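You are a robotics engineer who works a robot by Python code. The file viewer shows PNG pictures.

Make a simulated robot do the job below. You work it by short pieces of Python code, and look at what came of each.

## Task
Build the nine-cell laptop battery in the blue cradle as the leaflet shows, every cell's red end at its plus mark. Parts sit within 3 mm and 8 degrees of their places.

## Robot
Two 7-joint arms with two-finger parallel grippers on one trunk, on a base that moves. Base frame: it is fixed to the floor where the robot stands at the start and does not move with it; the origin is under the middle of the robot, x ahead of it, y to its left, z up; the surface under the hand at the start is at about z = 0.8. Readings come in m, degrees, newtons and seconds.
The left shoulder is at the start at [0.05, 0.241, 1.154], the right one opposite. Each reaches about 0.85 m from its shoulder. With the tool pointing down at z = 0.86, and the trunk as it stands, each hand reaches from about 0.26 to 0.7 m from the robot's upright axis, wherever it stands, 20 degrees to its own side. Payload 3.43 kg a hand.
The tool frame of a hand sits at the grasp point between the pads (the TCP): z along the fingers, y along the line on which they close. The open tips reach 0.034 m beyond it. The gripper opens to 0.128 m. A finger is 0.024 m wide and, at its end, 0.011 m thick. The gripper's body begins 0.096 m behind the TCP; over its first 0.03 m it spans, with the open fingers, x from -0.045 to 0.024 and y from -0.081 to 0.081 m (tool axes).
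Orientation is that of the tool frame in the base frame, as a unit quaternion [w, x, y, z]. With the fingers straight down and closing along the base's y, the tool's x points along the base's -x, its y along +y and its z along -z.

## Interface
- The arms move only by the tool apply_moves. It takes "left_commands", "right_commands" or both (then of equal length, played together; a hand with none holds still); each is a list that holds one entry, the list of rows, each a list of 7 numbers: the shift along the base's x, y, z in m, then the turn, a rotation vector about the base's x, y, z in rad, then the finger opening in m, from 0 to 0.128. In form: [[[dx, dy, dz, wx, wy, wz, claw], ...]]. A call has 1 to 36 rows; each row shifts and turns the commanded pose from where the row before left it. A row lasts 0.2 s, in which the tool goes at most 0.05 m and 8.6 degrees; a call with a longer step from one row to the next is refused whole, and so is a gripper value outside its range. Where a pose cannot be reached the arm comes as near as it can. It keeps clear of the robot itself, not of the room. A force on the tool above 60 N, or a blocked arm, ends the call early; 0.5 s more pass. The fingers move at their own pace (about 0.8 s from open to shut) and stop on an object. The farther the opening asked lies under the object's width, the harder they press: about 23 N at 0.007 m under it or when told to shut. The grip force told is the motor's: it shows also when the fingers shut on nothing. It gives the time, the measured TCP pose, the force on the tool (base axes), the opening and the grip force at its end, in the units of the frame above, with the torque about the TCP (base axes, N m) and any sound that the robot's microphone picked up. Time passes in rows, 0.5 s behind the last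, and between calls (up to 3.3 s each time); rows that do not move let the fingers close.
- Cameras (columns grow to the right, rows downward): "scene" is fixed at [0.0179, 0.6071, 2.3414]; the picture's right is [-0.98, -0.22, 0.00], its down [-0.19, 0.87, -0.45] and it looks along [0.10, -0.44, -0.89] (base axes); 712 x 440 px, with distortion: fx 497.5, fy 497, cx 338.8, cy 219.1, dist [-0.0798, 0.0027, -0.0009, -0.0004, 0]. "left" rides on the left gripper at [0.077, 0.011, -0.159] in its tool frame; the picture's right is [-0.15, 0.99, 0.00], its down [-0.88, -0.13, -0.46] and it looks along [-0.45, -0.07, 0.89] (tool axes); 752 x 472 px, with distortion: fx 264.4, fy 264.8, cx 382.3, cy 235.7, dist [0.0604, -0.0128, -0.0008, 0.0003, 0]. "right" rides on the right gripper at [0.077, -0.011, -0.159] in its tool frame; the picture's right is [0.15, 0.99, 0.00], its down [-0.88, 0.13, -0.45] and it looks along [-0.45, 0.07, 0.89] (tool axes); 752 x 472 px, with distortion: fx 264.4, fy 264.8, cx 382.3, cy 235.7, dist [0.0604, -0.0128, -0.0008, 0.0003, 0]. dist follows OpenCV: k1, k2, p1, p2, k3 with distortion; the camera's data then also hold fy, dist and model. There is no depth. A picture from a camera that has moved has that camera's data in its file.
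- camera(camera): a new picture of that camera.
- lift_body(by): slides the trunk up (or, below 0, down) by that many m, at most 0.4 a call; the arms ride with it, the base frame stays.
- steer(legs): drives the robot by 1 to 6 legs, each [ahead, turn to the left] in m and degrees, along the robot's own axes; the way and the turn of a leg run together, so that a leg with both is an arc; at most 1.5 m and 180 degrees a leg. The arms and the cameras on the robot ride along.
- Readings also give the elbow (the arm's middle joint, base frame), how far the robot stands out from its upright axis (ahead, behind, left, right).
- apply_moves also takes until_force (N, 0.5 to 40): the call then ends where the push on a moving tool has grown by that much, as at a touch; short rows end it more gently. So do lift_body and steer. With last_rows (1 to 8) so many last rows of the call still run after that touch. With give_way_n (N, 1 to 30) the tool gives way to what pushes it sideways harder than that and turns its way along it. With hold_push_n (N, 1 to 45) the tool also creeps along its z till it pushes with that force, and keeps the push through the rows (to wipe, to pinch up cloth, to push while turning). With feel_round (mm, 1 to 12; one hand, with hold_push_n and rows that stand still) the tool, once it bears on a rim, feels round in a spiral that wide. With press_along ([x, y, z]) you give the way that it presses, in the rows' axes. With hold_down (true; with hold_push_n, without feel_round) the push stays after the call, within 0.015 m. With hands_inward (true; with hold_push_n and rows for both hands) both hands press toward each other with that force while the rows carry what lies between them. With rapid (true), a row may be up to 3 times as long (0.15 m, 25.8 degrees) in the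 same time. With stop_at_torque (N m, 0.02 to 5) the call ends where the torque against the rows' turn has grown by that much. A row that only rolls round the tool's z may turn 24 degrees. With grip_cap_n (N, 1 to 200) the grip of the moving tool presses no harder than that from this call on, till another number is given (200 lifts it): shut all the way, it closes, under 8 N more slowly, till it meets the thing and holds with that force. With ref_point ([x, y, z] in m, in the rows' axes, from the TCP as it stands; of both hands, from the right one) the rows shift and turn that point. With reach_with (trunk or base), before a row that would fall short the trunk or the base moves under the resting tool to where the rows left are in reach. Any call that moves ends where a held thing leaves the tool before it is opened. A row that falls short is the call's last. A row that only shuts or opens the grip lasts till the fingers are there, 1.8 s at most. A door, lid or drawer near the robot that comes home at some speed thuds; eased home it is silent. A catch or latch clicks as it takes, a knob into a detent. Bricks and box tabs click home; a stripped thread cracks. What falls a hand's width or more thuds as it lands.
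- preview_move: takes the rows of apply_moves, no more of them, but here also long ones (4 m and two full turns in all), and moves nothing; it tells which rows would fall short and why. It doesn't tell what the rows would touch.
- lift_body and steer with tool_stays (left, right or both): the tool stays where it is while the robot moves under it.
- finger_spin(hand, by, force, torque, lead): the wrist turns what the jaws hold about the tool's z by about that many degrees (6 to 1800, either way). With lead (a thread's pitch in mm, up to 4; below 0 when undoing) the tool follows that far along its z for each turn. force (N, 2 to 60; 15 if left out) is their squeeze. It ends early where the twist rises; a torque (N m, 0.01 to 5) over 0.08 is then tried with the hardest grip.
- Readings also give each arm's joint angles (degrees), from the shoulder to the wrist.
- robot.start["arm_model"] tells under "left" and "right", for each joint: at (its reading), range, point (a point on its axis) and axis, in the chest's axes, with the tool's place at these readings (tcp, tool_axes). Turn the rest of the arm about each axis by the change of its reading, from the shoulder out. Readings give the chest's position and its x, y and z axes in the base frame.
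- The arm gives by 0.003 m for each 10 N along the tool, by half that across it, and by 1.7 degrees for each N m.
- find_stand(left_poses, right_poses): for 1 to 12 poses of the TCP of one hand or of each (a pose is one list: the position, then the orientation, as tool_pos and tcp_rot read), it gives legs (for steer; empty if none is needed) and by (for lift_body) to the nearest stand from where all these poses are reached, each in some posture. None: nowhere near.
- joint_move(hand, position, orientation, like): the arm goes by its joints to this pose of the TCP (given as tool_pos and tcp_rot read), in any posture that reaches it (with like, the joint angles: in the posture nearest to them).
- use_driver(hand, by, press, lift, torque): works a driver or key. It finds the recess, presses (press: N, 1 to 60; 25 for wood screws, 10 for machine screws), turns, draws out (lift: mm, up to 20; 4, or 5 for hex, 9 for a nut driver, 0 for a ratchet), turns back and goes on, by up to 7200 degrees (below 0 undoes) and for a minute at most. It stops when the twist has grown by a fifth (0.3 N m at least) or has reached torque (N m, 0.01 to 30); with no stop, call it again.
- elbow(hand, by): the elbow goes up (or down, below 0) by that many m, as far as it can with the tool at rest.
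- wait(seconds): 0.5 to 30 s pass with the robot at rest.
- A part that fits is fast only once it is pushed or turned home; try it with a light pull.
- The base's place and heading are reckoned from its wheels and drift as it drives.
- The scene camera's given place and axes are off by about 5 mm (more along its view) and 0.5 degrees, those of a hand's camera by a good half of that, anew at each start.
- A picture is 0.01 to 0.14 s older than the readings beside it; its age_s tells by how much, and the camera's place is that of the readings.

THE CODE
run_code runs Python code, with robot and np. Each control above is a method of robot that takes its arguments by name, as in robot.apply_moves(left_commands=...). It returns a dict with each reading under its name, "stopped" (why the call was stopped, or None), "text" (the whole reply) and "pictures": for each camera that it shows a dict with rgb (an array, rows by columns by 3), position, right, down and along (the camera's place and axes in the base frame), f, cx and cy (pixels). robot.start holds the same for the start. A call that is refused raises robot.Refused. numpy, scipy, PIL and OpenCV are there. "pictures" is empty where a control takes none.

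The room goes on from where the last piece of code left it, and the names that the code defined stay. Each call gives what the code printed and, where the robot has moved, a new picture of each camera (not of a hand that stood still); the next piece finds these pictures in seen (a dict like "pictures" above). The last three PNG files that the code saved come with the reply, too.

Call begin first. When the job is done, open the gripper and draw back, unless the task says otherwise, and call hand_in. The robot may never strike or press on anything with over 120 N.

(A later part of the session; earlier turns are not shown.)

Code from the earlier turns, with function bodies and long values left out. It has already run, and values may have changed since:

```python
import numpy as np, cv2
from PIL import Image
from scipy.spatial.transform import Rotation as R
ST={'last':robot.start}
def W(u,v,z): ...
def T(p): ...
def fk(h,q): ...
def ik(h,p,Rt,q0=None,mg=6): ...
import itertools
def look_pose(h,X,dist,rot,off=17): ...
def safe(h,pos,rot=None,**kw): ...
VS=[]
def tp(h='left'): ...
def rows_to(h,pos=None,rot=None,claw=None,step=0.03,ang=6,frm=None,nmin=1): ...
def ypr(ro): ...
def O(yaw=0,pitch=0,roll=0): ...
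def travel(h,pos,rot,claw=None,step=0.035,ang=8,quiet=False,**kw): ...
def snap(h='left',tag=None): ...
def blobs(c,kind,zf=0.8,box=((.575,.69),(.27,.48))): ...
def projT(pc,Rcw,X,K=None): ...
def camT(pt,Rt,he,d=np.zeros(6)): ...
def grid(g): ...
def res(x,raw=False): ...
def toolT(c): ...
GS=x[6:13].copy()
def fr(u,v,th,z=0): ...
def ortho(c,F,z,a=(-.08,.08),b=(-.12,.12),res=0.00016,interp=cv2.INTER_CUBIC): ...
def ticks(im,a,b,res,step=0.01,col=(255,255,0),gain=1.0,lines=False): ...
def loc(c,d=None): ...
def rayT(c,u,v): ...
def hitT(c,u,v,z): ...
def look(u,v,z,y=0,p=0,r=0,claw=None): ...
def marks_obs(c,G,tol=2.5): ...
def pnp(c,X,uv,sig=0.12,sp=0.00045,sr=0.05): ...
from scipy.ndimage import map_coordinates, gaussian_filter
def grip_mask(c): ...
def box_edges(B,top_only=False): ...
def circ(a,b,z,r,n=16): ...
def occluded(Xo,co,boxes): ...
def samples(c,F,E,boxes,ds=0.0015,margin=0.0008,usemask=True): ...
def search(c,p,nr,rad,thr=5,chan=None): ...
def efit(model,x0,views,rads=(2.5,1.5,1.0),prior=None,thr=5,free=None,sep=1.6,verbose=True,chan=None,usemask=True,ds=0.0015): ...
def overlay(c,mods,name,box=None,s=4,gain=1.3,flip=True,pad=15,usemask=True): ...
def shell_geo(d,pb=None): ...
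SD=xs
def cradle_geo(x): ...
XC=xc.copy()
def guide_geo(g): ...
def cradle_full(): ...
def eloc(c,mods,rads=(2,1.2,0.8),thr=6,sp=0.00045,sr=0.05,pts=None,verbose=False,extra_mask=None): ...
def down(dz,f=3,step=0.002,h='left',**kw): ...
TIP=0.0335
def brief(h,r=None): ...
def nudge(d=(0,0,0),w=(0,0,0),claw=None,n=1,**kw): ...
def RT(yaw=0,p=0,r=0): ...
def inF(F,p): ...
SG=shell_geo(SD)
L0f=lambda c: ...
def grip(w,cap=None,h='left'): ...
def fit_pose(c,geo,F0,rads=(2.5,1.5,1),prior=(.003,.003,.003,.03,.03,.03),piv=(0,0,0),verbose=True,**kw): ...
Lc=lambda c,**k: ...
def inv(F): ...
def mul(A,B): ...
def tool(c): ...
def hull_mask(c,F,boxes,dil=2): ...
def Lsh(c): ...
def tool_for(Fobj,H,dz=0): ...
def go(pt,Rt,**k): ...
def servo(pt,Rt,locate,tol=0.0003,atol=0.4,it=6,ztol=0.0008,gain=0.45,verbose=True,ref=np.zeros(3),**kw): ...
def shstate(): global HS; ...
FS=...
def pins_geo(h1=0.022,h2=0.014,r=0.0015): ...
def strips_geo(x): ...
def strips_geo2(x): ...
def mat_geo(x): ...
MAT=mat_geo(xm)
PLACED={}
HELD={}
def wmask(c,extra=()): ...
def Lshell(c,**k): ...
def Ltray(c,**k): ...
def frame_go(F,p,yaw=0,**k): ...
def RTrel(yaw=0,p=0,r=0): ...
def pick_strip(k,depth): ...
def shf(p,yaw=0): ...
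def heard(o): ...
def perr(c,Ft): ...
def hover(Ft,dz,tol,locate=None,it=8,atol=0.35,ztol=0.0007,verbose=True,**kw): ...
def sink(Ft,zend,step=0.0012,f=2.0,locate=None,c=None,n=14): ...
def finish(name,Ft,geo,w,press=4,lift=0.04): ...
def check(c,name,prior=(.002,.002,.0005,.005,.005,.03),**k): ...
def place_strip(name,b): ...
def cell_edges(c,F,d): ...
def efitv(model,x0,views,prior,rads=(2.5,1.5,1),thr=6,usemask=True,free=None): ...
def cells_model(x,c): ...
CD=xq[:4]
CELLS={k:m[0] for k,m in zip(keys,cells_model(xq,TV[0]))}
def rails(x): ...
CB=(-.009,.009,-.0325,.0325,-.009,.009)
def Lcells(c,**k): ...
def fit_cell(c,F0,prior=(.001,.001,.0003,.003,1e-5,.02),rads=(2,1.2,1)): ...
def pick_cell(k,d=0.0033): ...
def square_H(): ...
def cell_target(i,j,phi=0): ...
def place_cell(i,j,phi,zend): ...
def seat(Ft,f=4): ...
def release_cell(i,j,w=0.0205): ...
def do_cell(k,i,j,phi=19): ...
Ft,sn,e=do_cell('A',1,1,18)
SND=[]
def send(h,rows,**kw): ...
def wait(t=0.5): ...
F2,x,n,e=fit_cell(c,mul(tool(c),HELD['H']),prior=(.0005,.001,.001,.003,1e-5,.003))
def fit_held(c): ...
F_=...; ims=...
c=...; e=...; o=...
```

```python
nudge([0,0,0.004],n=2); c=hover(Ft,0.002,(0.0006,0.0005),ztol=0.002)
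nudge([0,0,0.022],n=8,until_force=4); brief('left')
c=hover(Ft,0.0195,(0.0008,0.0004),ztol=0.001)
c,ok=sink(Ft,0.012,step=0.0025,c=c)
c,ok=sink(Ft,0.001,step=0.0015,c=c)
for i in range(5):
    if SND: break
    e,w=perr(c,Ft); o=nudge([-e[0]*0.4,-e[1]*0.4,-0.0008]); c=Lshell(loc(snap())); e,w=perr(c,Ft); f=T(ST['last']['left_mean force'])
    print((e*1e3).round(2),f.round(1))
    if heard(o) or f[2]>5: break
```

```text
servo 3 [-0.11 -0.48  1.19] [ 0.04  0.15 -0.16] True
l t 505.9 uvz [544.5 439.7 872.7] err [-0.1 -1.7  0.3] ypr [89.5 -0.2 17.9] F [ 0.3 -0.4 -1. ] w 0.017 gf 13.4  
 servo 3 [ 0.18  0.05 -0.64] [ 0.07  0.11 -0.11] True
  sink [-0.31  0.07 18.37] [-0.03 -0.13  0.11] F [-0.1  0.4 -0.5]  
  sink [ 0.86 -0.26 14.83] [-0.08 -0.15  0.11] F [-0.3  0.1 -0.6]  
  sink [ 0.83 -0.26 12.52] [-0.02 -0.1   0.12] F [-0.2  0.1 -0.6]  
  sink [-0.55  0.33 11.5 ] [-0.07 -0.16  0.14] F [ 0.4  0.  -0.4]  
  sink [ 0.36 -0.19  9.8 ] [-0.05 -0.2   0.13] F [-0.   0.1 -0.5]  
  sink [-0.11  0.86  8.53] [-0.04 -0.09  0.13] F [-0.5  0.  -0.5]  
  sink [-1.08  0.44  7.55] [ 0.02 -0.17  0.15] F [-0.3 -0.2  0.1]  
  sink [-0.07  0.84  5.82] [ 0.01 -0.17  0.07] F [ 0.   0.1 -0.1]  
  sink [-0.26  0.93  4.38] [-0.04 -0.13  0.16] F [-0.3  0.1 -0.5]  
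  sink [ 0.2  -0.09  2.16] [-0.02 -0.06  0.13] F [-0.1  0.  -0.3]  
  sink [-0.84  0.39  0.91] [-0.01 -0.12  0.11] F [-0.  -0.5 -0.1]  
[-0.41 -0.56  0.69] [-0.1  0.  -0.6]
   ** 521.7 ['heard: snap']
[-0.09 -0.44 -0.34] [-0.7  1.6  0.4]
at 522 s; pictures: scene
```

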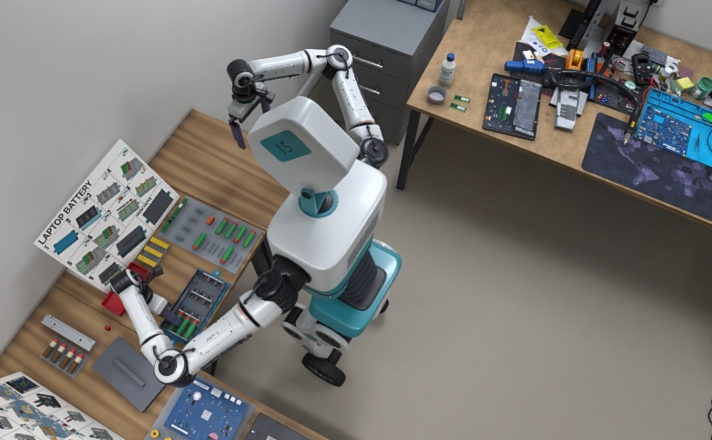

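```python
c=release_cell(1,1)
def seat(Ft,c,n=6,fmax=4):
    for i in range(n):
        if SND: break
        e,w=perr(c,Ft); o=nudge([-e[0]*0.4,-e[1]*0.4,-0.0008]); c=Lshell(loc(snap())); e,w=perr(c,Ft); f=T(ST['last']['left_mean force'])
        print('  seat',(e*1e3).round(2),f.round(1))
        if f[2]>fmax: break
    return bool(SND),c
def do_cell(k,i,j,phi=19):
    c=pick_cell(k); SND.clear()
    if not 0.0155<ST['last']['left_gripper_width']<0.0185: raise RuntimeError('grip')
    Ft,c=place_cell(i,j,phi,0.0015)
    e,w=perr(c,Ft)
    if e[2]>0.0025: raise RuntimeError('high')
    sn,c=seat(Ft,c)
    if not sn: raise RuntimeError('no snap')
    return release_cell(i,j)
c=do_cell('I',-1,0)
```

```text
l t 523.7 uvz [544.8 438.2 849.7] err [ 0.2 -1.9  0.9] ypr [89.4 -0.1 18.1] F [-0.  -0.3  2.5] w 0.02 gf 0.1  
l t 525.0 uvz [551.  439.  864.6] err [ 1.4 -1.1  0.5] ypr [89.4 -0.1 17.8] F [-0.   0.1  0.7] w 0.02 gf 0.1  
 servo 1 [ 0.32 -0.93 -1.89] [-0.01 -0.1  -0.07] True
l t 532.3 uvz [587.   82.9 843.2] err [ 0.5 -1.7  0.3] ypr [89.4  0.1  0.1] F [-0.9 -0.3 -0.3] w 0.0273 gf 0.0  
 servo 4 [ 0.08 -0.28  0.47] [-0.06 -0.13 -0.1 ] True
l t 537.2 uvz [587.3  84.3 842.2] err [ 0.5 -0.3  0.1] ypr [89.4  0.1  0.1] F [0.1 0.3 0. ] w 0.0172 gf 13.1  
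H at pick [ 0.2   0.16 30.84] 42 0.13
l t 539.9 uvz [586.5  82.6 891.7] err [-0.3 -2.1 -1.4] ypr [89.4  0.1  0.1] F [-0.3 -0.5 -1.3] w 0.0172 gf 13.9  
H now [ 0.52  0.   30.9 ] axis [-0.9997  0.0063  0.0242] 45 0.19
 servo 3 [0.15 0.91 0.22] [ 0.25  0.01 -0.09] True
 servo 9 [ 0.49 -1.61 -0.89] [ 0.08  0.12 -0.08] False
  sink [-0.18 -1.27 18.05] [-0.02 -0.04  0.08] F [ 0.  -0.4 -0.6]  
  sink [-0.11  0.75 15.21] [-0.09 -0.06  0.08] F [ 0.4  0.1 -0.2]  
  sink [-0.03 -1.23 12.4 ] [-0.15 -0.06  0.09] F [ 0.1  0.1 -0.6]  
  sink [-0.3   1.2  12.45] [-0.13 -0.14  0.06] F [ 0.6 -1.1 -0.5]  
  sink [-0.75 -0.13 11.3 ] [-0.14  0.03  0.07] F [ 0.  -0.3 -0.6]  
  sink [-0.75 -0.12 10.14] [-0.12 -0.02  0.09] F [-0.2 -0.3 -0.3]  
  sink [-0.8  -0.18  8.96] [-0.12 -0.08  0.08] F [-0.1 -0.2 -0.4]  
  sink [-0.18  0.19  7.12] [-0.2  -0.07  0.06] F [ 0.   0.1 -0.6]  
  sink [-0.18  0.25  4.92] [-0.17 -0.1   0.04] F [-0.1  0.  -0.3]  
  sink [-0.22  0.19  3.9 ] [-0.14 -0.05  0.08] F [ 0.1  0.1 -0.9]  
  sink [ 0.68 -0.3   1.96] [-0.15  0.03  0.06] F [-0.   0.2 -0.9]  
  sink [ 0.15 -1.61  0.77] [-0.19 -0.07  0.1 ] F [ 0.1  0.1 -0.4]  
  seat [ 0.16 -1.66  0.78] [-0.1  0.4 -0.3]
   ** 568.5 ['heard: snap']
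  seat [-0.08  0.39 -0.07] [ 0.4 -2.2 -0.2]
l t 570.3 uvz [489.5 370.3 849.3] err [ 0.9 -1.9 -1.1] ypr [88.9  1.1 19. ] F [-0.6  1.1 -0.6] w 0.0199 gf 0.0  
l t 571.5 uvz [495.1 370.8 865. ] err [ 1.3 -1.  -0.6] ypr [88.9  1.1 19. ] F [ 0.8 -0.   0.1] w 0.0199 gf 0.1
at 573 s; pictures: scene, left, a0.png, a1.png
```

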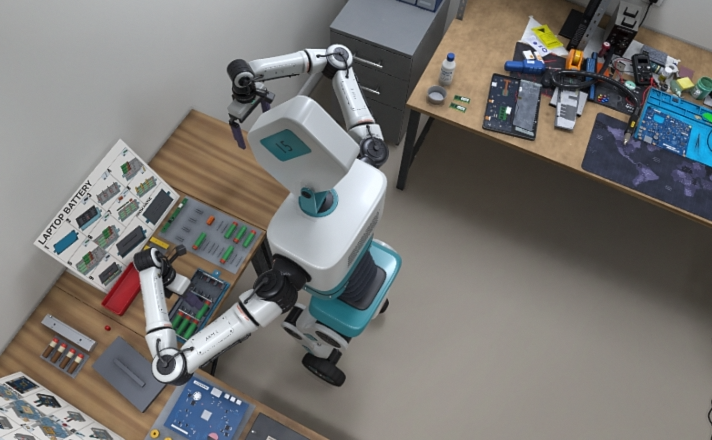

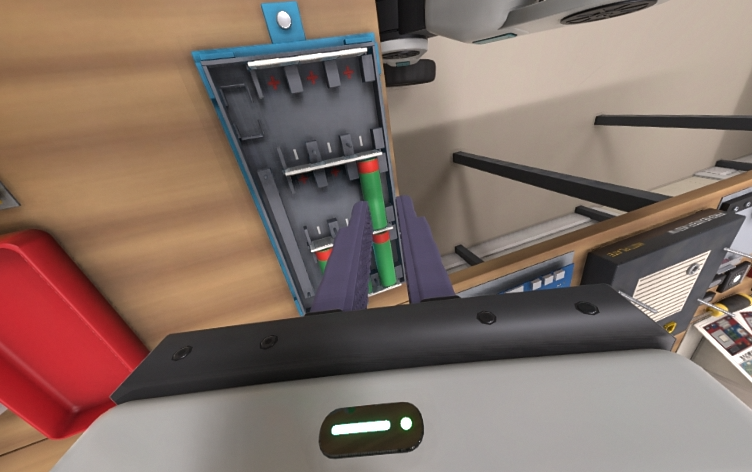

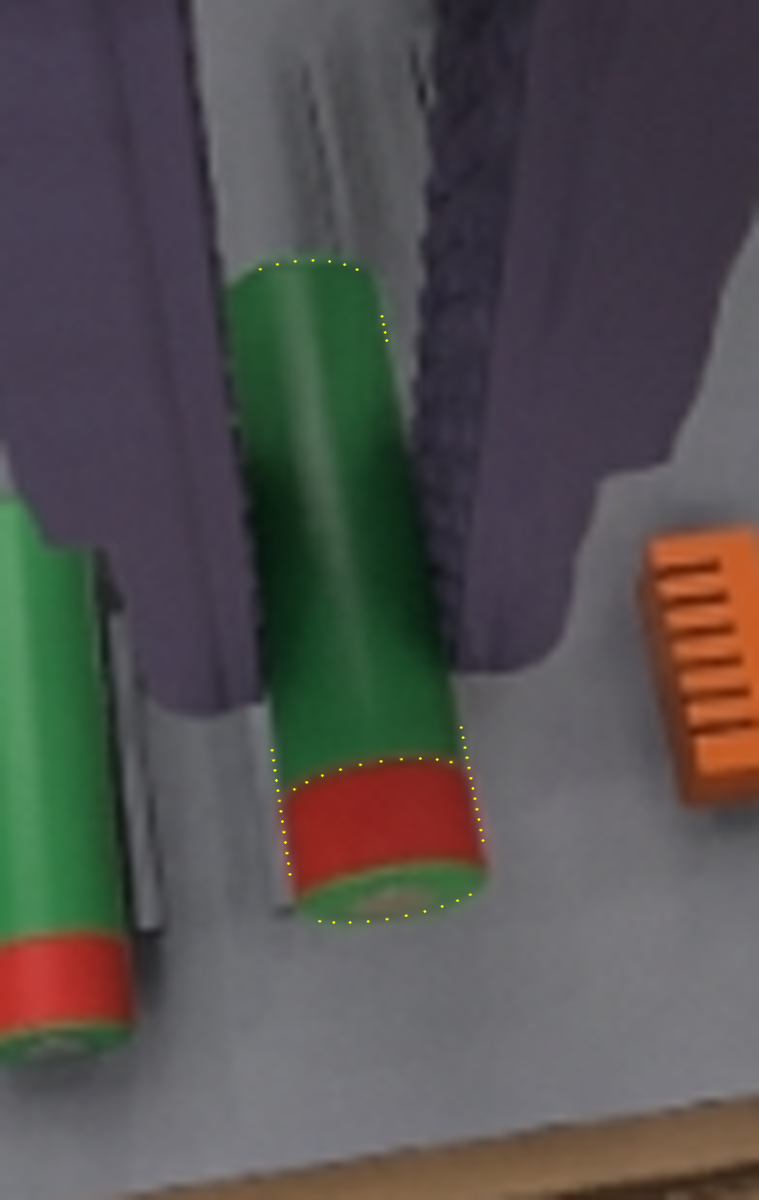

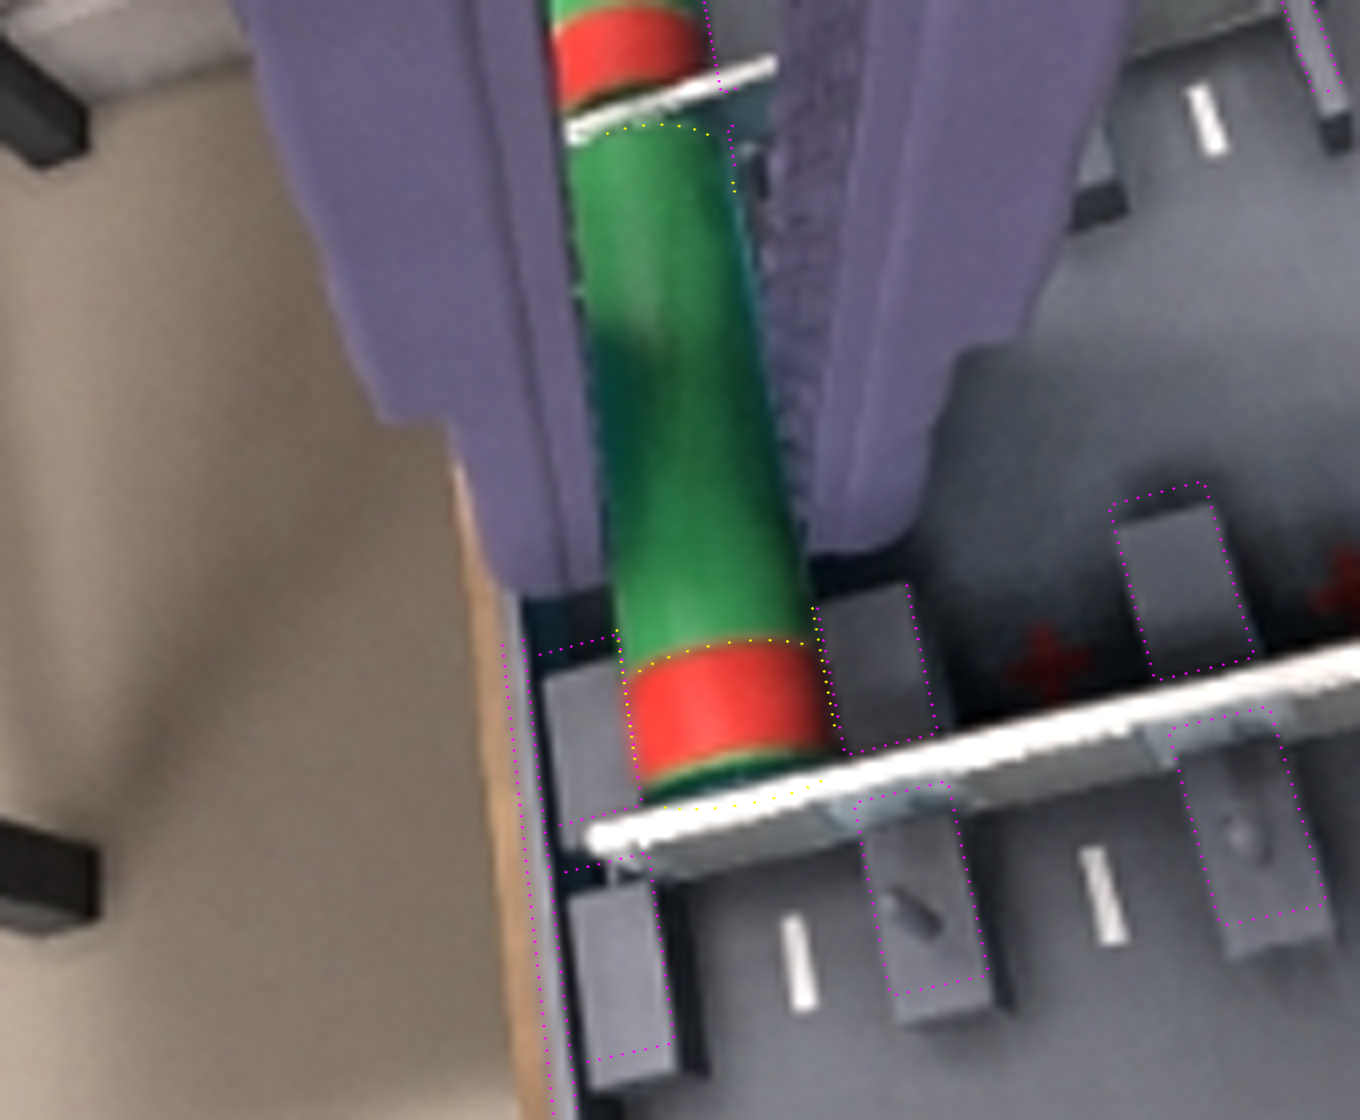

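```python
def score(c,mods,mask):
    tot=0;n=0
    for F,E,B in mods:
        idx,ts,p,nr=samples(c,F,E,B,ds=0.002)
        if not len(idx): continue
        pi=np.round(p).astype(int); ok=mask[pi[:,1],pi[:,0]]==0; p=p[ok];nr=nr[ok]
        g=np.zeros(len(p))
        for k in range(3):
            a_=map_coordinates(c['f32'][...,k],(p+nr*.6)[:,::-1].T,order=1); b_=map_coordinates(c['f32'][...,k],(p-nr*.6)[:,::-1].T,order=1); g+=(a_-b_)**2
        tot+=np.minimum(np.sqrt(g/3),25).sum(); n+=len(p)
    return tot/max(n,1)
def coarse(c,mods,mask,rng=0.003):
    """best u,v shift of the camera by edge strength"""
    if 'f32' not in c: c['f32']=c['rgb'].astype(np.float32)
    loc(c); XX=[];NN=[];PP=[]
    for F,E,B in mods:
        idx,ts,p,nr=samples(c,F,E,B,ds=0.002)
        if not len(idx): continue
        pi=np.round(p).astype(int); ok=mask[pi[:,1],pi[:,0]]==0
        E=np.array(E,float); X=(E[idx,0]+(E[idx,1]-E[idx,0])*ts[:,None])@F[1].T+F[0]; XX.append(X[ok]);NN.append(nr[ok])
    X=np.vstack(XX);nr=np.vstack(NN); best=(-1,0,0); g_=np.arange(-rng,rng+1e-6,0.0005)
    for du in g_:
        for dv in g_:
            p=projT(c['pc']+[du,dv,0],c['Rw'],X); q1=(p+nr*.8).astype(np.float32)[None];q2=(p-nr*.8).astype(np.float32)[None]
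            g=np.sqrt(((cv2.remap(c['f32'],q1[...,0],q1[...,1],1)-cv2.remap(c['f32'],q2[...,0],q2[...,1],1))**2).mean(-1))
            s_=np.minimum(g,40).mean()*(1-0.004*(du*du+dv*dv)*1e6)
            if s_>best[0]: best=(s_,du,dv)
    c['d']=np.array([best[1],best[2],0,0,0,0])
def Lshell(c,**k):
    t=toolT(c); loc(c)
    mods=[(FS,*SG)]; m=np.zeros((472,752),np.uint8)
    if HELD: m|=hull_mask(c,mul(t,HELD['H']),HELD['B'],4)
    occ=[]
    for n_,(F,E,B) in PLACED.items():
        Fr=mul(inv(FS),F)
        for b in B:
            P_=np.array(list(itertools.product(b[0:2],b[2:4],b[4:6])))@Fr[1].T+Fr[0]; lo,hi=P_.min(0),P_.max(0)
            if n_[0]=='c':
                ce=(lo+hi)/2
                for an in(0.35,0.8,1.25): occ.append((ce[0]-.0098*np.cos(an),ce[0]+.0098*np.cos(an),lo[1],hi[1],ce[2]-.0098*np.sin(an),ce[2]+.0098*np.sin(an)))
            elif n_[0]=='s': occ.append((lo[0]-.001,hi[0]+.001,lo[1]-.0012,hi[1]+.0012,lo[2],hi[2]+.001))
            else: occ.append((lo[0]-.001,hi[0]+.001,lo[1]-.001,hi[1]+.001,lo[2],hi[2]+.001))
    mods=[(FS,SG[0],SG[1]+occ)]
    E=[]
    for j in(-1.5,-.5,.5,1.5): E+=box_edges((-.0398,.0398,j*GS[5]-.0011,j*GS[5]+.0011,0,.0172),True)
    mods.append((FS,E,[o for o in occ if o[3]-o[2]>0.006]))
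    F,E,B=cradle_geo(XC); Fr=mul(inv(F),FS)[0]
    mods.append((F,E,B+[(Fr[0]+SD[0]-.001,Fr[0]+SD[1]+.001,-SD[2]-.001,SD[2]+.001,.8087,.824)]+[(Fr[0]+o[0],Fr[0]+o[1],o[2],o[3],o[4]+Fr[2],o[5]+Fr[2]) for o in occ]))
    coarse(c,mods,m)
    return eloc(c,mods,extra_mask=m,rads=(1.2,0.8),**k)
import time
HELD.update(H=(np.array([.0005,-.0001,.0309]),np.c_[[0,-1,0],[-1,0,0],[0,0,-1.]]),B=[CB]); pl=PLACED.pop('c-10'); t0=time.time()
for cc in VS[-26:-1]:
    old=cc['pt'].copy(); Lshell(cc); print(cc['id'],((cc['pt']-old)*1e3).round(2),(cc['d'][:3]*1e3).round(2))
print(time.time()-t0)
HELD.clear(); PLACED['c-10']=pl
def fit_cell(c,F0,prior=(.001,.001,.0003,.003,1e-5,.02),rads=(2,1.2,1),free=(0,1,5)):
    def md(x,c):
        F=(F0[0]+F0[1]@x[:3],F0[1]@R.from_rotvec(x[3:]).as_matrix()); return [(F,cell_edges(c,F,CD))]
    x,n,e=efitv(md,np.zeros(6),[c],prior,rads=rads,free=free)
    return md(x,c)[0][0],x,n,e
```

```text
321 [ 0.03  2.52 -0.15] [ 0.38  1.68 -0.77]
322 [ 0.02  2.45 -0.13] [ 0.32  1.79 -0.24]
323 [ 0.02  2.47 -0.17] [ 0.36  1.8  -0.29]
324 [ 0.    0.   -0.14] [0.2  0.83 0.13]
325 [ 0.02  2.49 -0.08] [0.17 1.72 0.56]
326 [ 0.01  0.02 -0.15] [0.17 0.8  0.21]
327 [ 0.02  2.02 -0.09] [-0.14  1.21  0.25]
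328 [ 0.01  0.03 -0.15] [ 0.39  0.81 -0.35]
329 [ 0.01  1.86 -0.07] [0.62 1.09 0.73]
330 [ 0.02  1.9  -0.1 ] [0.65 1.14 0.72]
331 [ 0.01  0.01 -0.13] [-0.16  0.52  0.1 ]
332 [ 0.03  1.92 -0.1 ] [ 0.43  1.13 -0.25]
333 [ 0.    0.02 -0.12] [-0.12  0.82 -0.57]
334 [ 0.02  1.92 -0.09] [-0.53  1.12  0.16]
335 [ 0.    0.03 -0.11] [ 0.51  0.75 -0.11]
336 [-0.   0.  -0.1] [ 0.6   0.58 -0.82]
337 [ 0.    0.02 -0.12] [ 0.05  0.57 -0.79]
338 [ 0.    0.02 -0.1 ] [ 0.08  0.97 -0.92]
339 [ 0.01  0.   -0.12] [0.11 0.57 0.16]
340 [ 0.  -0.  -0.1] [-0.07  0.71  0.22]
341 [-0.    0.01 -0.1 ] [ 0.31  0.81 -0.44]
342 [-0.    0.   -0.09] [ 0.29  0.24 -0.16]
343 [ 0.03  2.23 -0.12] [-0.17  1.32 -0.1 ]
344 [ 0.03  2.21 -0.1 ] [-0.15  1.32 -0.12]
345 [ 0.    0.01 -0.09] [ 0.82 -0.13 -0.21]
6.756149768829346
at 573 s; pictures: none, as the robot has not moved
```

```python
c=do_cell('H',0,0)
c=do_cell('F',1,0,18)
```

```text
servo 1 [ 0.55  0.65 -1.64] [-0.08 -0.17 -0.  ] True
l t 578.2 uvz [550.2  83.3 842.3] err [ 0.5 -1.9 -0.9] ypr [89.1 -0.   0.2] F [ 0.2  0.5 -0.5] w 0.0269 gf 0.0  
 servo 4 [-0.29  0.46 -0.08] [-0.08 -0.23  0.04] True
l t 583.1 uvz [550.3  83.1 842.5] err [-0.7 -2.2  0.2] ypr [89.1 -0.   0.2] F [-0.2  0.7 -0.1] w 0.017 gf 13.3  
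H at pick [-0.5  -0.04 30.35] 42 0.09
l t 585.7 uvz [552.7  83.3 892.9] err [ 1.7 -1.9 -0.4] ypr [89.1 -0.   0.2] F [0.7 0.2 0.2] w 0.017 gf 13.3  
H now [-0.4   0.12 30.35] axis [-1.      0.0015  0.0009] 39 0.17
 servo 2 [-0.45  0.32 -1.33] [ 0.21 -0.16 -0.13] True
 servo 7 [-0.04 -0.18  0.2 ] [ 0.19 -0.24 -0.11] True
  sink [-0.6   1.23 16.57] [-0.18  0.1   0.18] F [ 0.2 -0.1 -0.5]  
  sink [-0.15  0.22 13.68] [-0.14  0.02  0.14] F [-0.2  0.1 -0.4]  
  sink [-0.01  0.29 11.84] [-0.21  0.13  0.1 ] F [ 0.   0.2 -0.3]  
  sink [ 0.01  0.18 10.07] [-0.14  0.09  0.14] F [ 0.   0.2 -0.4]  
  sink [0.02 0.22 8.87] [-0.27  0.07  0.14] F [-0.2 -0.2 -0.4]  
  sink [ 0.38 -0.43  7.23] [-0.22  0.07  0.14] F [ 0.   0.  -0.8]  
  sink [-0.08  0.54  6.08] [-0.17  0.09  0.09] F [-0.1 -0.3 -0.5]  
  sink [ 0.31 -0.45  4.07] [-0.14  0.1   0.14] F [-0.2  0.3 -0.3]  
  sink [ 0.29 -0.3   2.7 ] [-0.15  0.11  0.13] F [-0.6  0.1 -0.8]  
  sink [ 0.21 -0.25  1.43] [-0.21  0.13  0.15] F [ 0.1 -0.3 -0.2]  
  seat [-0.55 -0.91  0.41] [ 0.2 -0.5  0.1]
  seat [-0.57 -0.78  0.42] [ 0.9 -0.4 -0.3]
  seat [-0.17  0.64  0.31] [-0.4 -0.1 -0.6]
   ** 611.8 ['heard: snap']
  seat [-0.32  0.18 -0.84] [-2.   1.3  2.6]
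l t 613.5 uvz [517.1 368.7 847.6] err [ 0.3 -2.1 -0.2] ypr [89.2 -0.  19.4] F [-2.2 -1.2  2.8] w 0.0181 gf 0.0  
l t 614.8 uvz [522.4 368.2 861.9] err [ 0.4 -2.4 -1. ] ypr [89.4 -0.1 19.3] F [ 0.8  0.5 -0.1] w 0.0201 gf 0.1  
 servo 2 [-0.5   1.03 -0.29] [ 0.11 -0.1  -0.11] True
l t 622.4 uvz [476.8  85.8 844. ] err [ 1.  -2.1  2.8] ypr [89.1 -0.1  0.1] F [ 0.2  0.1 -0.3] w 0.0272 gf 0.2  
 servo 8 [0.26 1.56 0.27] [ 0.02 -0.17 -0.08] False
l t 631.0 uvz [476.1  84.8 842.6] err [-0.4 -2.3  1. ] ypr [89.1 -0.1  0.1] F [-0.2  0.7  0. ] w 0.0169 gf 13.7  
H at pick [-0.29  0.   30.16] 42 0.1
l t 633.5 uvz [475.9  86.4 892.1] err [-0.5 -0.7 -0.5] ypr [89.3 -0.1  0.1] F [ 0.8  0.3 -0.8] w 0.0169 gf 13.6  
H now [-0.23  0.21 30.16] axis [-0.9999  0.0106 -0.0003] 40 0.1
 servo 2 [ 0.05  0.77 -0.78] [ 0.14 -0.03 -0.15] True
 servo 4 [-0.36 -0.4   0.19] [ 0.05 -0.01 -0.15] True
  sink [ 0.3   0.52 18.32] [-0.13 -0.12  0.17] F [ 0.1  0.2 -0.6]  
  sink [-0.64  0.03 15.47] [-0.13 -0.1   0.16] F [-0.  -0.2 -0.4]  
  sink [ 0.33 -0.53 12.57] [-0.1  -0.07  0.14] F [-0.1  0.  -0.4]  
  sink [-0.16  0.55 12.39] [-0.12 -0.1   0.14] F [ 0.1 -0.2 -0.8]  
  sink [-0.56 -0.07 11.64] [-0.11 -0.1   0.14] F [ 0.3 -0.  -0.6]  
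  sink [-0.54 -0.16 10.6 ] [-0.07 -0.13  0.13] F [-0.5  0.  -0.4]  
  sink [-0.51 -0.17  8.62] [-0.13 -0.03  0.15] F [ 0.2  0.4 -0.4]  
  sink [-0.5  -0.17  7.54] [-0.21 -0.08  0.12] F [ 0.2  0.1 -0.6]  
  sink [0.14 0.07 5.83] [-0.12 -0.03  0.13] F [-0.  -0.1 -0.4]  
  sink [-0.3   1.11  4.06] [-0.12 -0.03  0.14] F [ 0.4  0.1 -0.6]  
  sink [0.25 0.09 3.96] [-0.09 -0.03  0.09] F [ 0.1 -0.  -0.6]  
  sink [-0.72 -0.17  2.22] [-0.13 -0.04  0.15] F [-0.1 -0.4 -0.9]  
   ** 656.1 ['heard: snap']
  sink [-0.14  0.32 -0.55] [-0.09  0.01  0.09] F [-1.3 -0.3 -0.8]  ['heard: snap']
   ** 657.5 ['heard: pop']
l t 657.9 uvz [543.1 367.7 849.9] err [-0.9 -2.2  0.1] ypr [89.4 -0.1 18. ] F [-0.5 -0.2  1.2] w 0.0202 gf 0.1  
l t 659.1 uvz [550.2 366.6 865.3] err [ 1.3 -3.1  0.3] ypr [89.4 -0.1 18. ] F [ 0.3  1.  -0.4] w 0.0202 gf 0.0
at 660 s; pictures: scene, left, a0.png, a1.png
```

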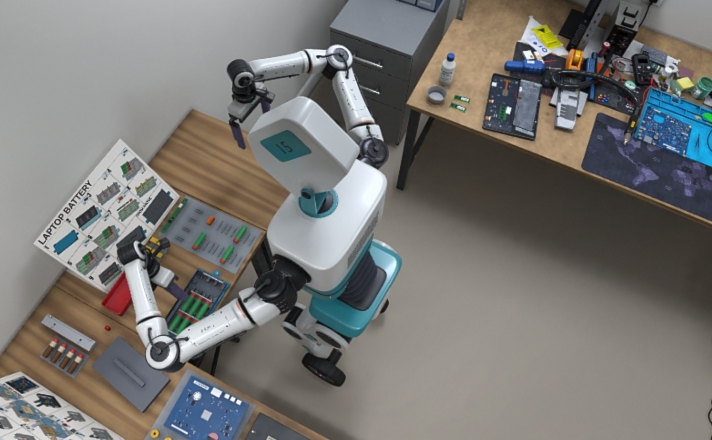

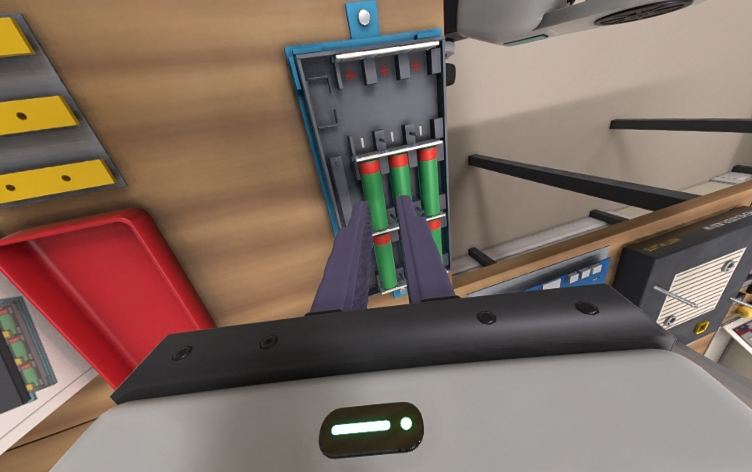

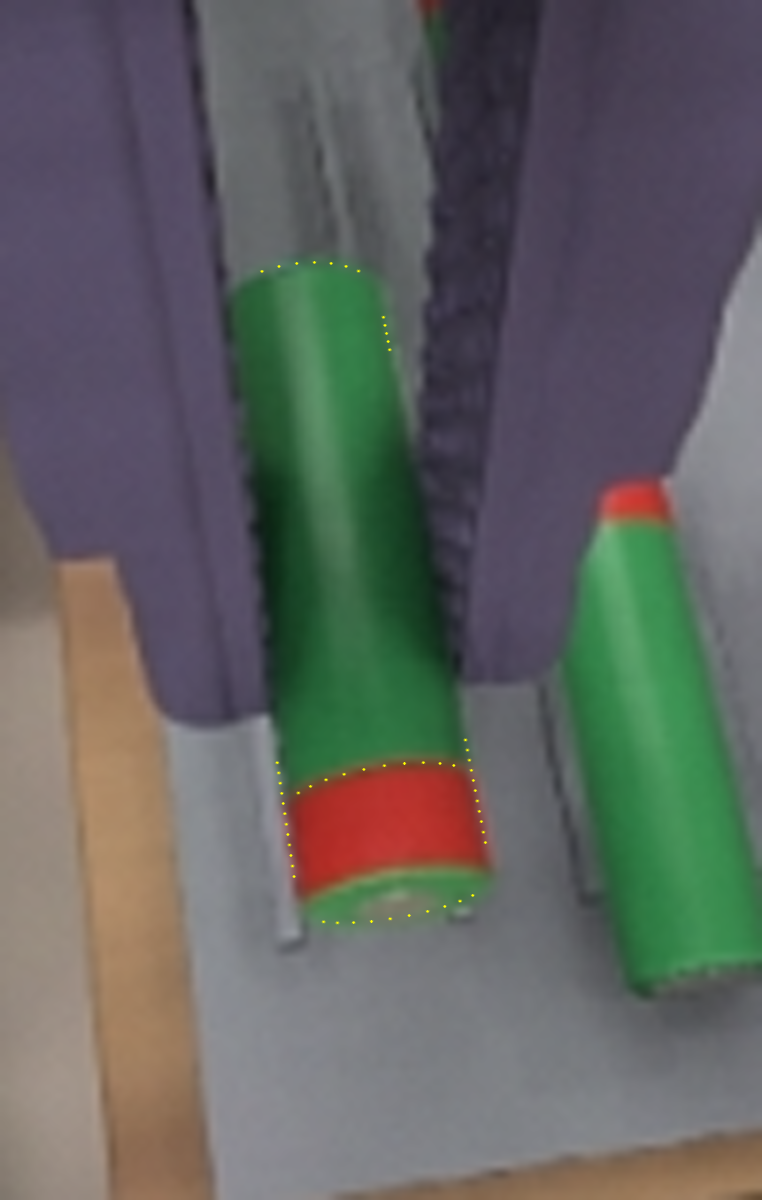

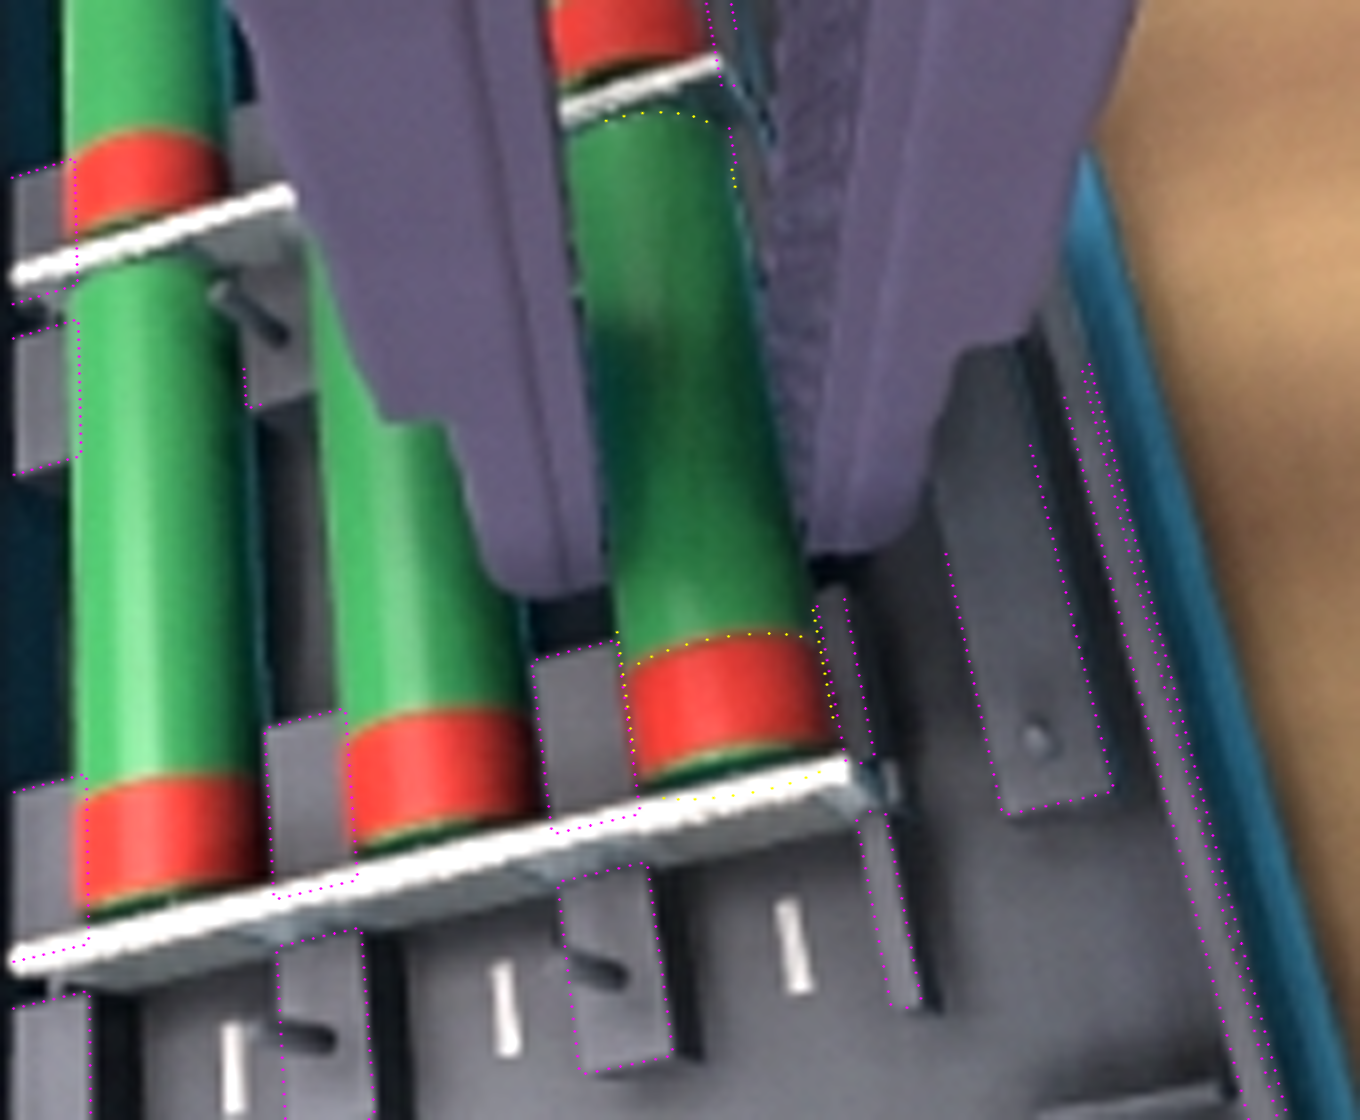

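```python
c1=Lshell(look(.55,.37,.875,0)); 
overlay(c1,[(PLACED[k][0],cell_edges(c1,PLACED[k][0],CD),[]) for k in PLACED if k[0]=='c'],'a0.png',s=8,pad=25,gain=1)
def press(p,yaw,f=6,pre=0.004,loc_=None):
    """shut tips onto shell point p"""
    Rg=FS[1]@RTrel(yaw); pg=inF(FS,p)+[0,0,TIP]
    go(pg+[0,0,0.02],Rg,claw=0.0,quiet=True)
    c=servo(pg+[0,0,pre],Rg,loc_ or Lshell,tol=0.001,ztol=0.0015,it=4)
    o=down(pre+0.005,f,0.001); c=(loc_ or Lshell)(loc(snap())); print(' tip at',(FS[1].T@(c['pt']-[0,0,TIP]-FS[0])*1e3).round(2),T(ST['last']['left_mean force']).round(1))
    nudge([0,0,0.02],n=2); return c
SND.clear()
c=press([GS[4],0,0.0177],0)
if not SND: c=press([0,0,0.0177],0)
```

```text
l t 663.2 uvz [551.2 368.2 874.3] err [ 1.2 -1.8 -0.7] ypr [-0.3 -0.1 -0.1] F [-0.6  0.9  0. ] w 0.0202 gf 0.2  
 servo 3 [ 0.27 -0.01 -1.01] [ 0.14  0.09 -0.02] True
l t 669.4 uvz [534.  368.1 861.8] err [-0.1 -3.9  0. ] ypr [-0.7  0.1 -0.1] F [0.  0.  0.9] w 0.0 gf 0.1 stopped in row 9 (left hand): the force on the tool changed by as much as was asked 
 tip at [28.55  0.32 16.9 ] [-0.  -0.2 -0.1]
 servo 3 [-0.36  0.12 -0.49] [0.15 0.15 0.  ] True
   ** 676.1 ['heard: snap']
l t 676.1 uvz [505.1 369.1 861.1] err [ 0.1 -1.9  0. ] ypr [-0.7  0.  -0.1] F [-0.1  0.3  0.3] w 0.0 gf 0.3 stopped in row 9 (left hand): the force on the tool changed by as much as was asked ['heard: snap']
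 tip at [-0.51  0.99 16.82] [ 0.2 -0.1  0.3]
at 677 s; pictures: scene, left, a0.png
```

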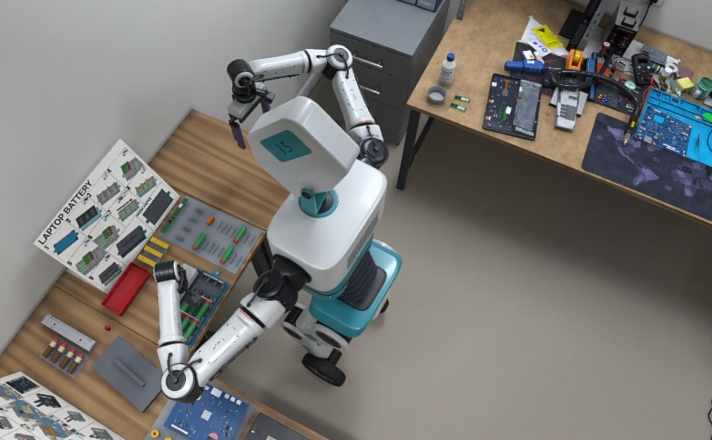

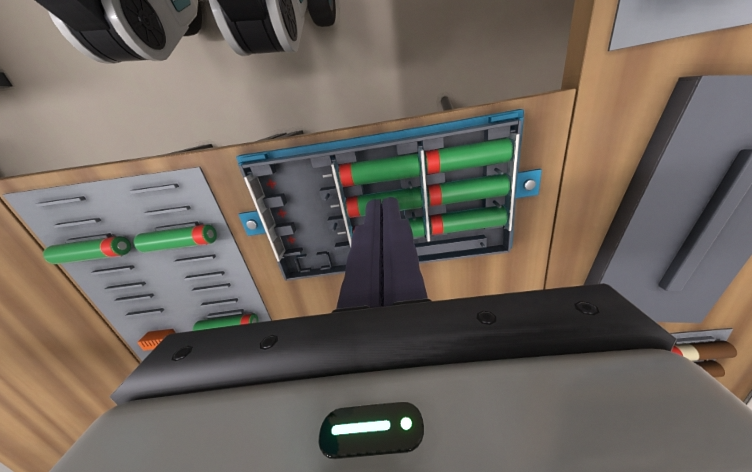

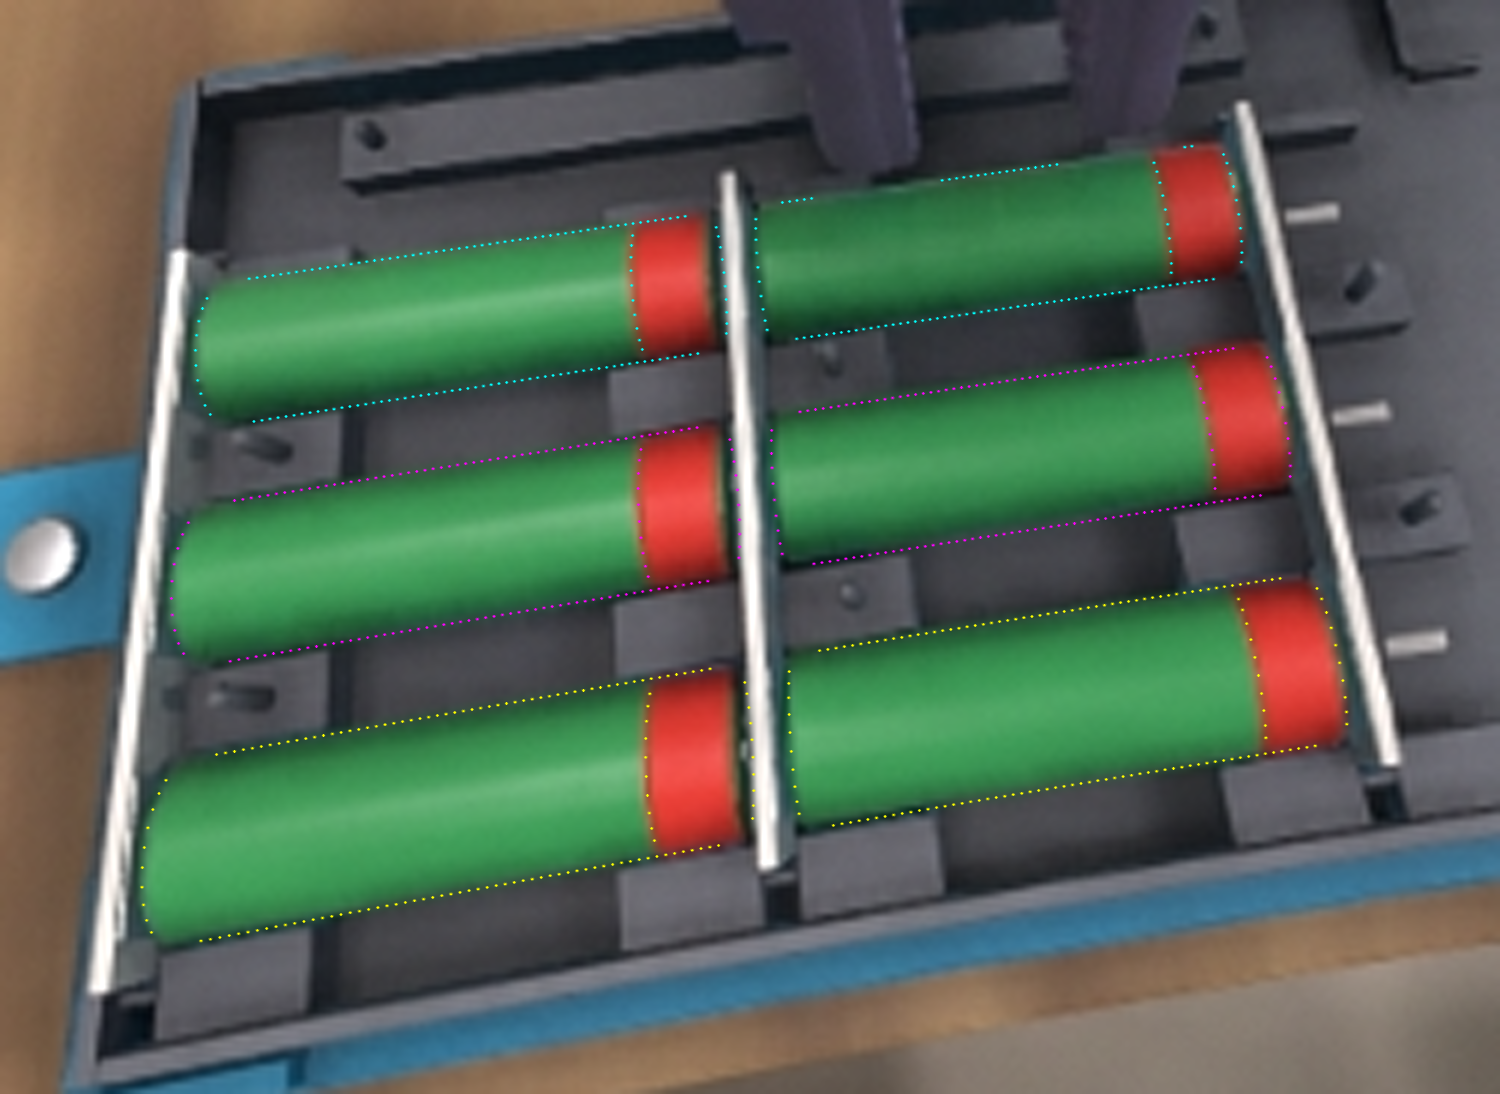

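```python
SND.clear()
for i,j in((-1,1),(0,1),(1,1),(-1,0)): c=press([i*GS[4],j*GS[5],0.0173],0)
for j in(1.5,.5,-.5,-1.5): c=press([0.0475,j*GS[5],0.0172],0,f=5)
print(SND)
```

```text
servo 3 [-0.01  0.2  -0.47] [ 0.1   0.08 -0.04] True
l t 682.9 uvz [480.6 438.2 861.7] err [ 1.7 -2.   0. ] ypr [-0.7  0.  -0.1] F [-0.8  0.   0.7] w 0.0 gf 0.0 stopped in row 7 (left hand): the force on the tool changed by as much as was asked 
 tip at [-25.7   68.16  16.83] [-0.2 -0.1  0.2]
 servo 2 [-0.61  0.14 -0.43] [ 0.15  0.18 -0.  ] True
l t 688.6 uvz [506.6 437.3 862.3] err [-0.  -2.6  0. ] ypr [-0.7  0.  -0.1] F [-0.5 -0.   0.3] w 0.0 gf 0.0 stopped in row 9 (left hand): the force on the tool changed by as much as was asked 
 tip at [ 0.46 68.42 16.76] [-0.1  0.2  0.3]
 servo 5 [0.27 0.05 0.29] [ 0.18  0.14 -0.03] True
l t 697.3 uvz [535.6 439.2 862.2] err [ 1.9 -1.4  0. ] ypr [-0.7  0.  -0.1] F [0.1 0.8 0.6] w 0.0 gf 0.0 stopped in row 9 (left hand): the force on the tool changed by as much as was asked 
 tip at [27.45 69.97 16.85] [-0.3 -0.4  0.3]
 servo 2 [-0.82  0.12 -1.19] [ 0.11  0.08 -0.01] True
l t 703.2 uvz [477.3 367.4 863.4] err [ 1.3 -2.   0. ] ypr [-0.7 -0.   0. ] F [-1.  -0.1  1.2] w 0.0001 gf 0.3 stopped in row 8 (left hand): the force on the tool changed by as much as was asked 
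 tip at [-28.66  -2.28  17.19] [0.1 0.3 0.6]
 servo 2 [ 0.59  0.62 -1.09] [ 0.13  0.11 -0.  ] True
l t 709.5 uvz [556.3 476.  861.5] err [ 1.6 -1.8  0. ] ypr [-0.7  0.  -0.1] F [-0.1 -0.2  0.5] w 0.0 gf 0.1 stopped in row 8 (left hand): the force on the tool changed by as much as was asked 
 tip at [ 49.4  107.09  16.75] [0.1 0.6 0.5]
 servo 2 [-0.14 -0.71 -0.65] [ 0.12  0.17 -0.01] True
l t 715.6 uvz [552.9 405.2 862.1] err [-1.  -1.4  0. ] ypr [-0.7  0.  -0.1] F [ 0.2 -0.6  0.1] w 0.0 gf 0.0 stopped in row 9 (left hand): the force on the tool changed by as much as was asked 
 tip at [47.83 36.78 16.89] [-0.   0.1  0.6]
 servo 4 [-0.12 -0.39  0.16] [ 0.16  0.18 -0.01] True
l t 723.4 uvz [553.9 332.8 862.7] err [ 0.1 -2.8  0. ] ypr [-0.7  0.  -0.1] F [-0.2  0.7  0.8] w 0.0 gf 0.1 stopped in row 7 (left hand): the force on the tool changed by as much as was asked 
 tip at [ 48.94 -35.1   16.92] [0.1 0.  0.5]
 servo 2 [ 0.38  0.79 -0.34] [0.13 0.2  0.02] True
l t 729.4 uvz [553.6 261.8 862.4] err [ 1.4 -3.1  0. ] ypr [-0.7  0.  -0.1] F [-0.3  0.4  1.3] w 0.0 gf 0.1 stopped in row 8 (left hand): the force on the tool changed by as much as was asked 
 tip at [  48.71 -105.41   16.87] [-0.2 -0.   0.6]
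[]
at 731 s; pictures: scene, left
```

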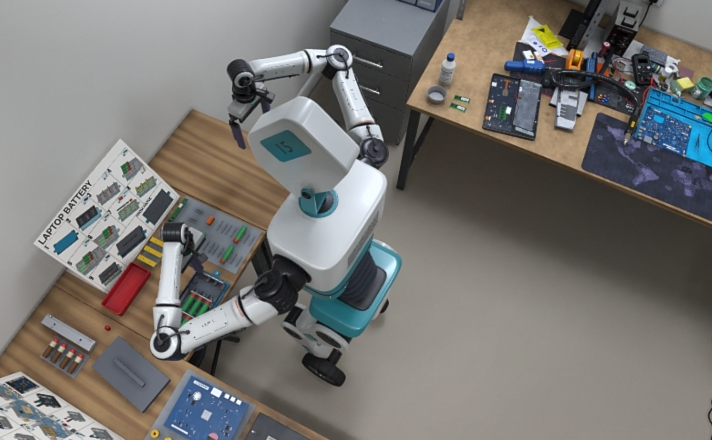

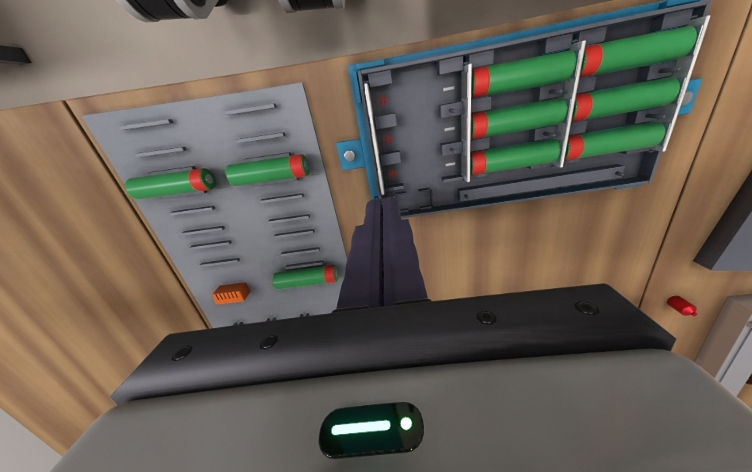

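```python
def Lcells(c,**k):
    t=toolT(c); loc(c)
    m=np.zeros((472,752),np.uint8)
    if HELD: m|=hull_mask(c,mul(t,HELD['H']),HELD['B'],4)
    mods=[MAT]+[(F,cell_edges(c,F,CD),[]) for F in CELLS.values()]
    coarse(c,mods,m)
    return eloc(c,mods,extra_mask=m,rads=(1.2,0.8),**k)
nudge([0,0,0.02],claw=0.027)
c=do_cell('E',-1,-1)
```

```text
servo 3 [ 0.24  0.09 -1.31] [0.03 0.18 0.25] True
l t 743.9 uvz [626.6 166.9 844.3] err [-0.2 -3.7  0.9] ypr [268.9  -0.    0.2] F [0.2 0.1 0.4] w 0.0271 gf 0.0  
 servo 2 [ 0.36 -0.08 -0.07] [0.09 0.18 0.23] True
l t 747.0 uvz [625.8 166.7 841.9] err [-0.8 -4.3 -0.1] ypr [269.   -0.    0.2] F [-0.1 -0.5  0.7] w 0.0172 gf 13.4  
H at pick [ 0.11 -0.12 30.36] 42 0.13
l t 749.6 uvz [625.3 166.7 893.8] err [-1.3 -4.3  0.8] ypr [268.9  -0.    0.2] F [ 0.3  0.5 -0.7] w 0.0172 gf 13.6  
H now [ 0.36 -0.36 30.36] axis [-1.     -0.0094  0.0008] 44 0.21
 servo 2 [-0.41 -0.1   0.11] [ 0.11 -0.13  0.03] True
 servo 4 [-0.42 -0.16  0.05] [ 0.05 -0.18  0.02] True
  sink [-0.51 -0.34 16.99] [-0.08  0.07 -0.07] F [ 0.5 -0.  -0.7]  
  sink [-0.54 -0.36 15.1 ] [-0.04  0.11 -0.04] F [ 0.2  0.1 -0.2]  
  sink [ 0.31  0.04 12.95] [-0.03  0.12 -0.04] F [-0.2 -0.4 -0.6]  
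  sink [ 0.31  0.09 11.85] [-0.02  0.17 -0.01] F [-0.2  0.3 -0.2]  
  sink [-0.22  0.97 10.49] [ 0.02  0.1  -0.01] F [-0.  -0.2 -0.2]  
  sink [-0.16  1.05  9.39] [-0.12  0.05 -0.01] F [ 0.2  0.1 -0.5]  
  sink [0.21 0.12 7.49] [-0.07  0.18  0.02] F [-0.2  0.1 -0.5]  
  sink [-0.74 -0.2   6.19] [-0.06  0.1  -0.06] F [-0.3  0.1 -0.6]  
  sink [-0.14  0.14  4.78] [-0.06  0.22  0.01] F [ 0.3 -0.1 -0.7]  
  sink [-0.12  0.31  3.32] [-0.08  0.16 -0.02] F [-0.3 -0.3 -0.4]  
  sink [-0.08  0.23  1.55] [-0.05  0.14 -0.1 ] F [ 0.1 -0.4 -0.4]  
  seat [-0.13  0.2   0.56] [-0.1  0.3 -0.5]
  seat [-0.1   0.2   0.61] [-0.5  0.1 -0.1]
   ** 775.6 ['heard: snap']
  seat [-0.31  0.07 -0.36] [-0.8 -0.2 -0.9]
l t 777.8 uvz [488.7 299.1 849.1] err [ 0.8 -2.2 -0.9] ypr [88.9 -0.1 19.1] F [-0.4  1.7  0.9] w 0.0204 gf 0.1  
l t 779.0 uvz [494.7 299.1 865. ] err [ 1.6 -2.  -0.1] ypr [89.  -0.1 19.1] F [ 0.2 -0.1 -1.2] w 0.0205 gf 0.1
at 780 s; pictures: scene, left, a0.png, a1.png
```

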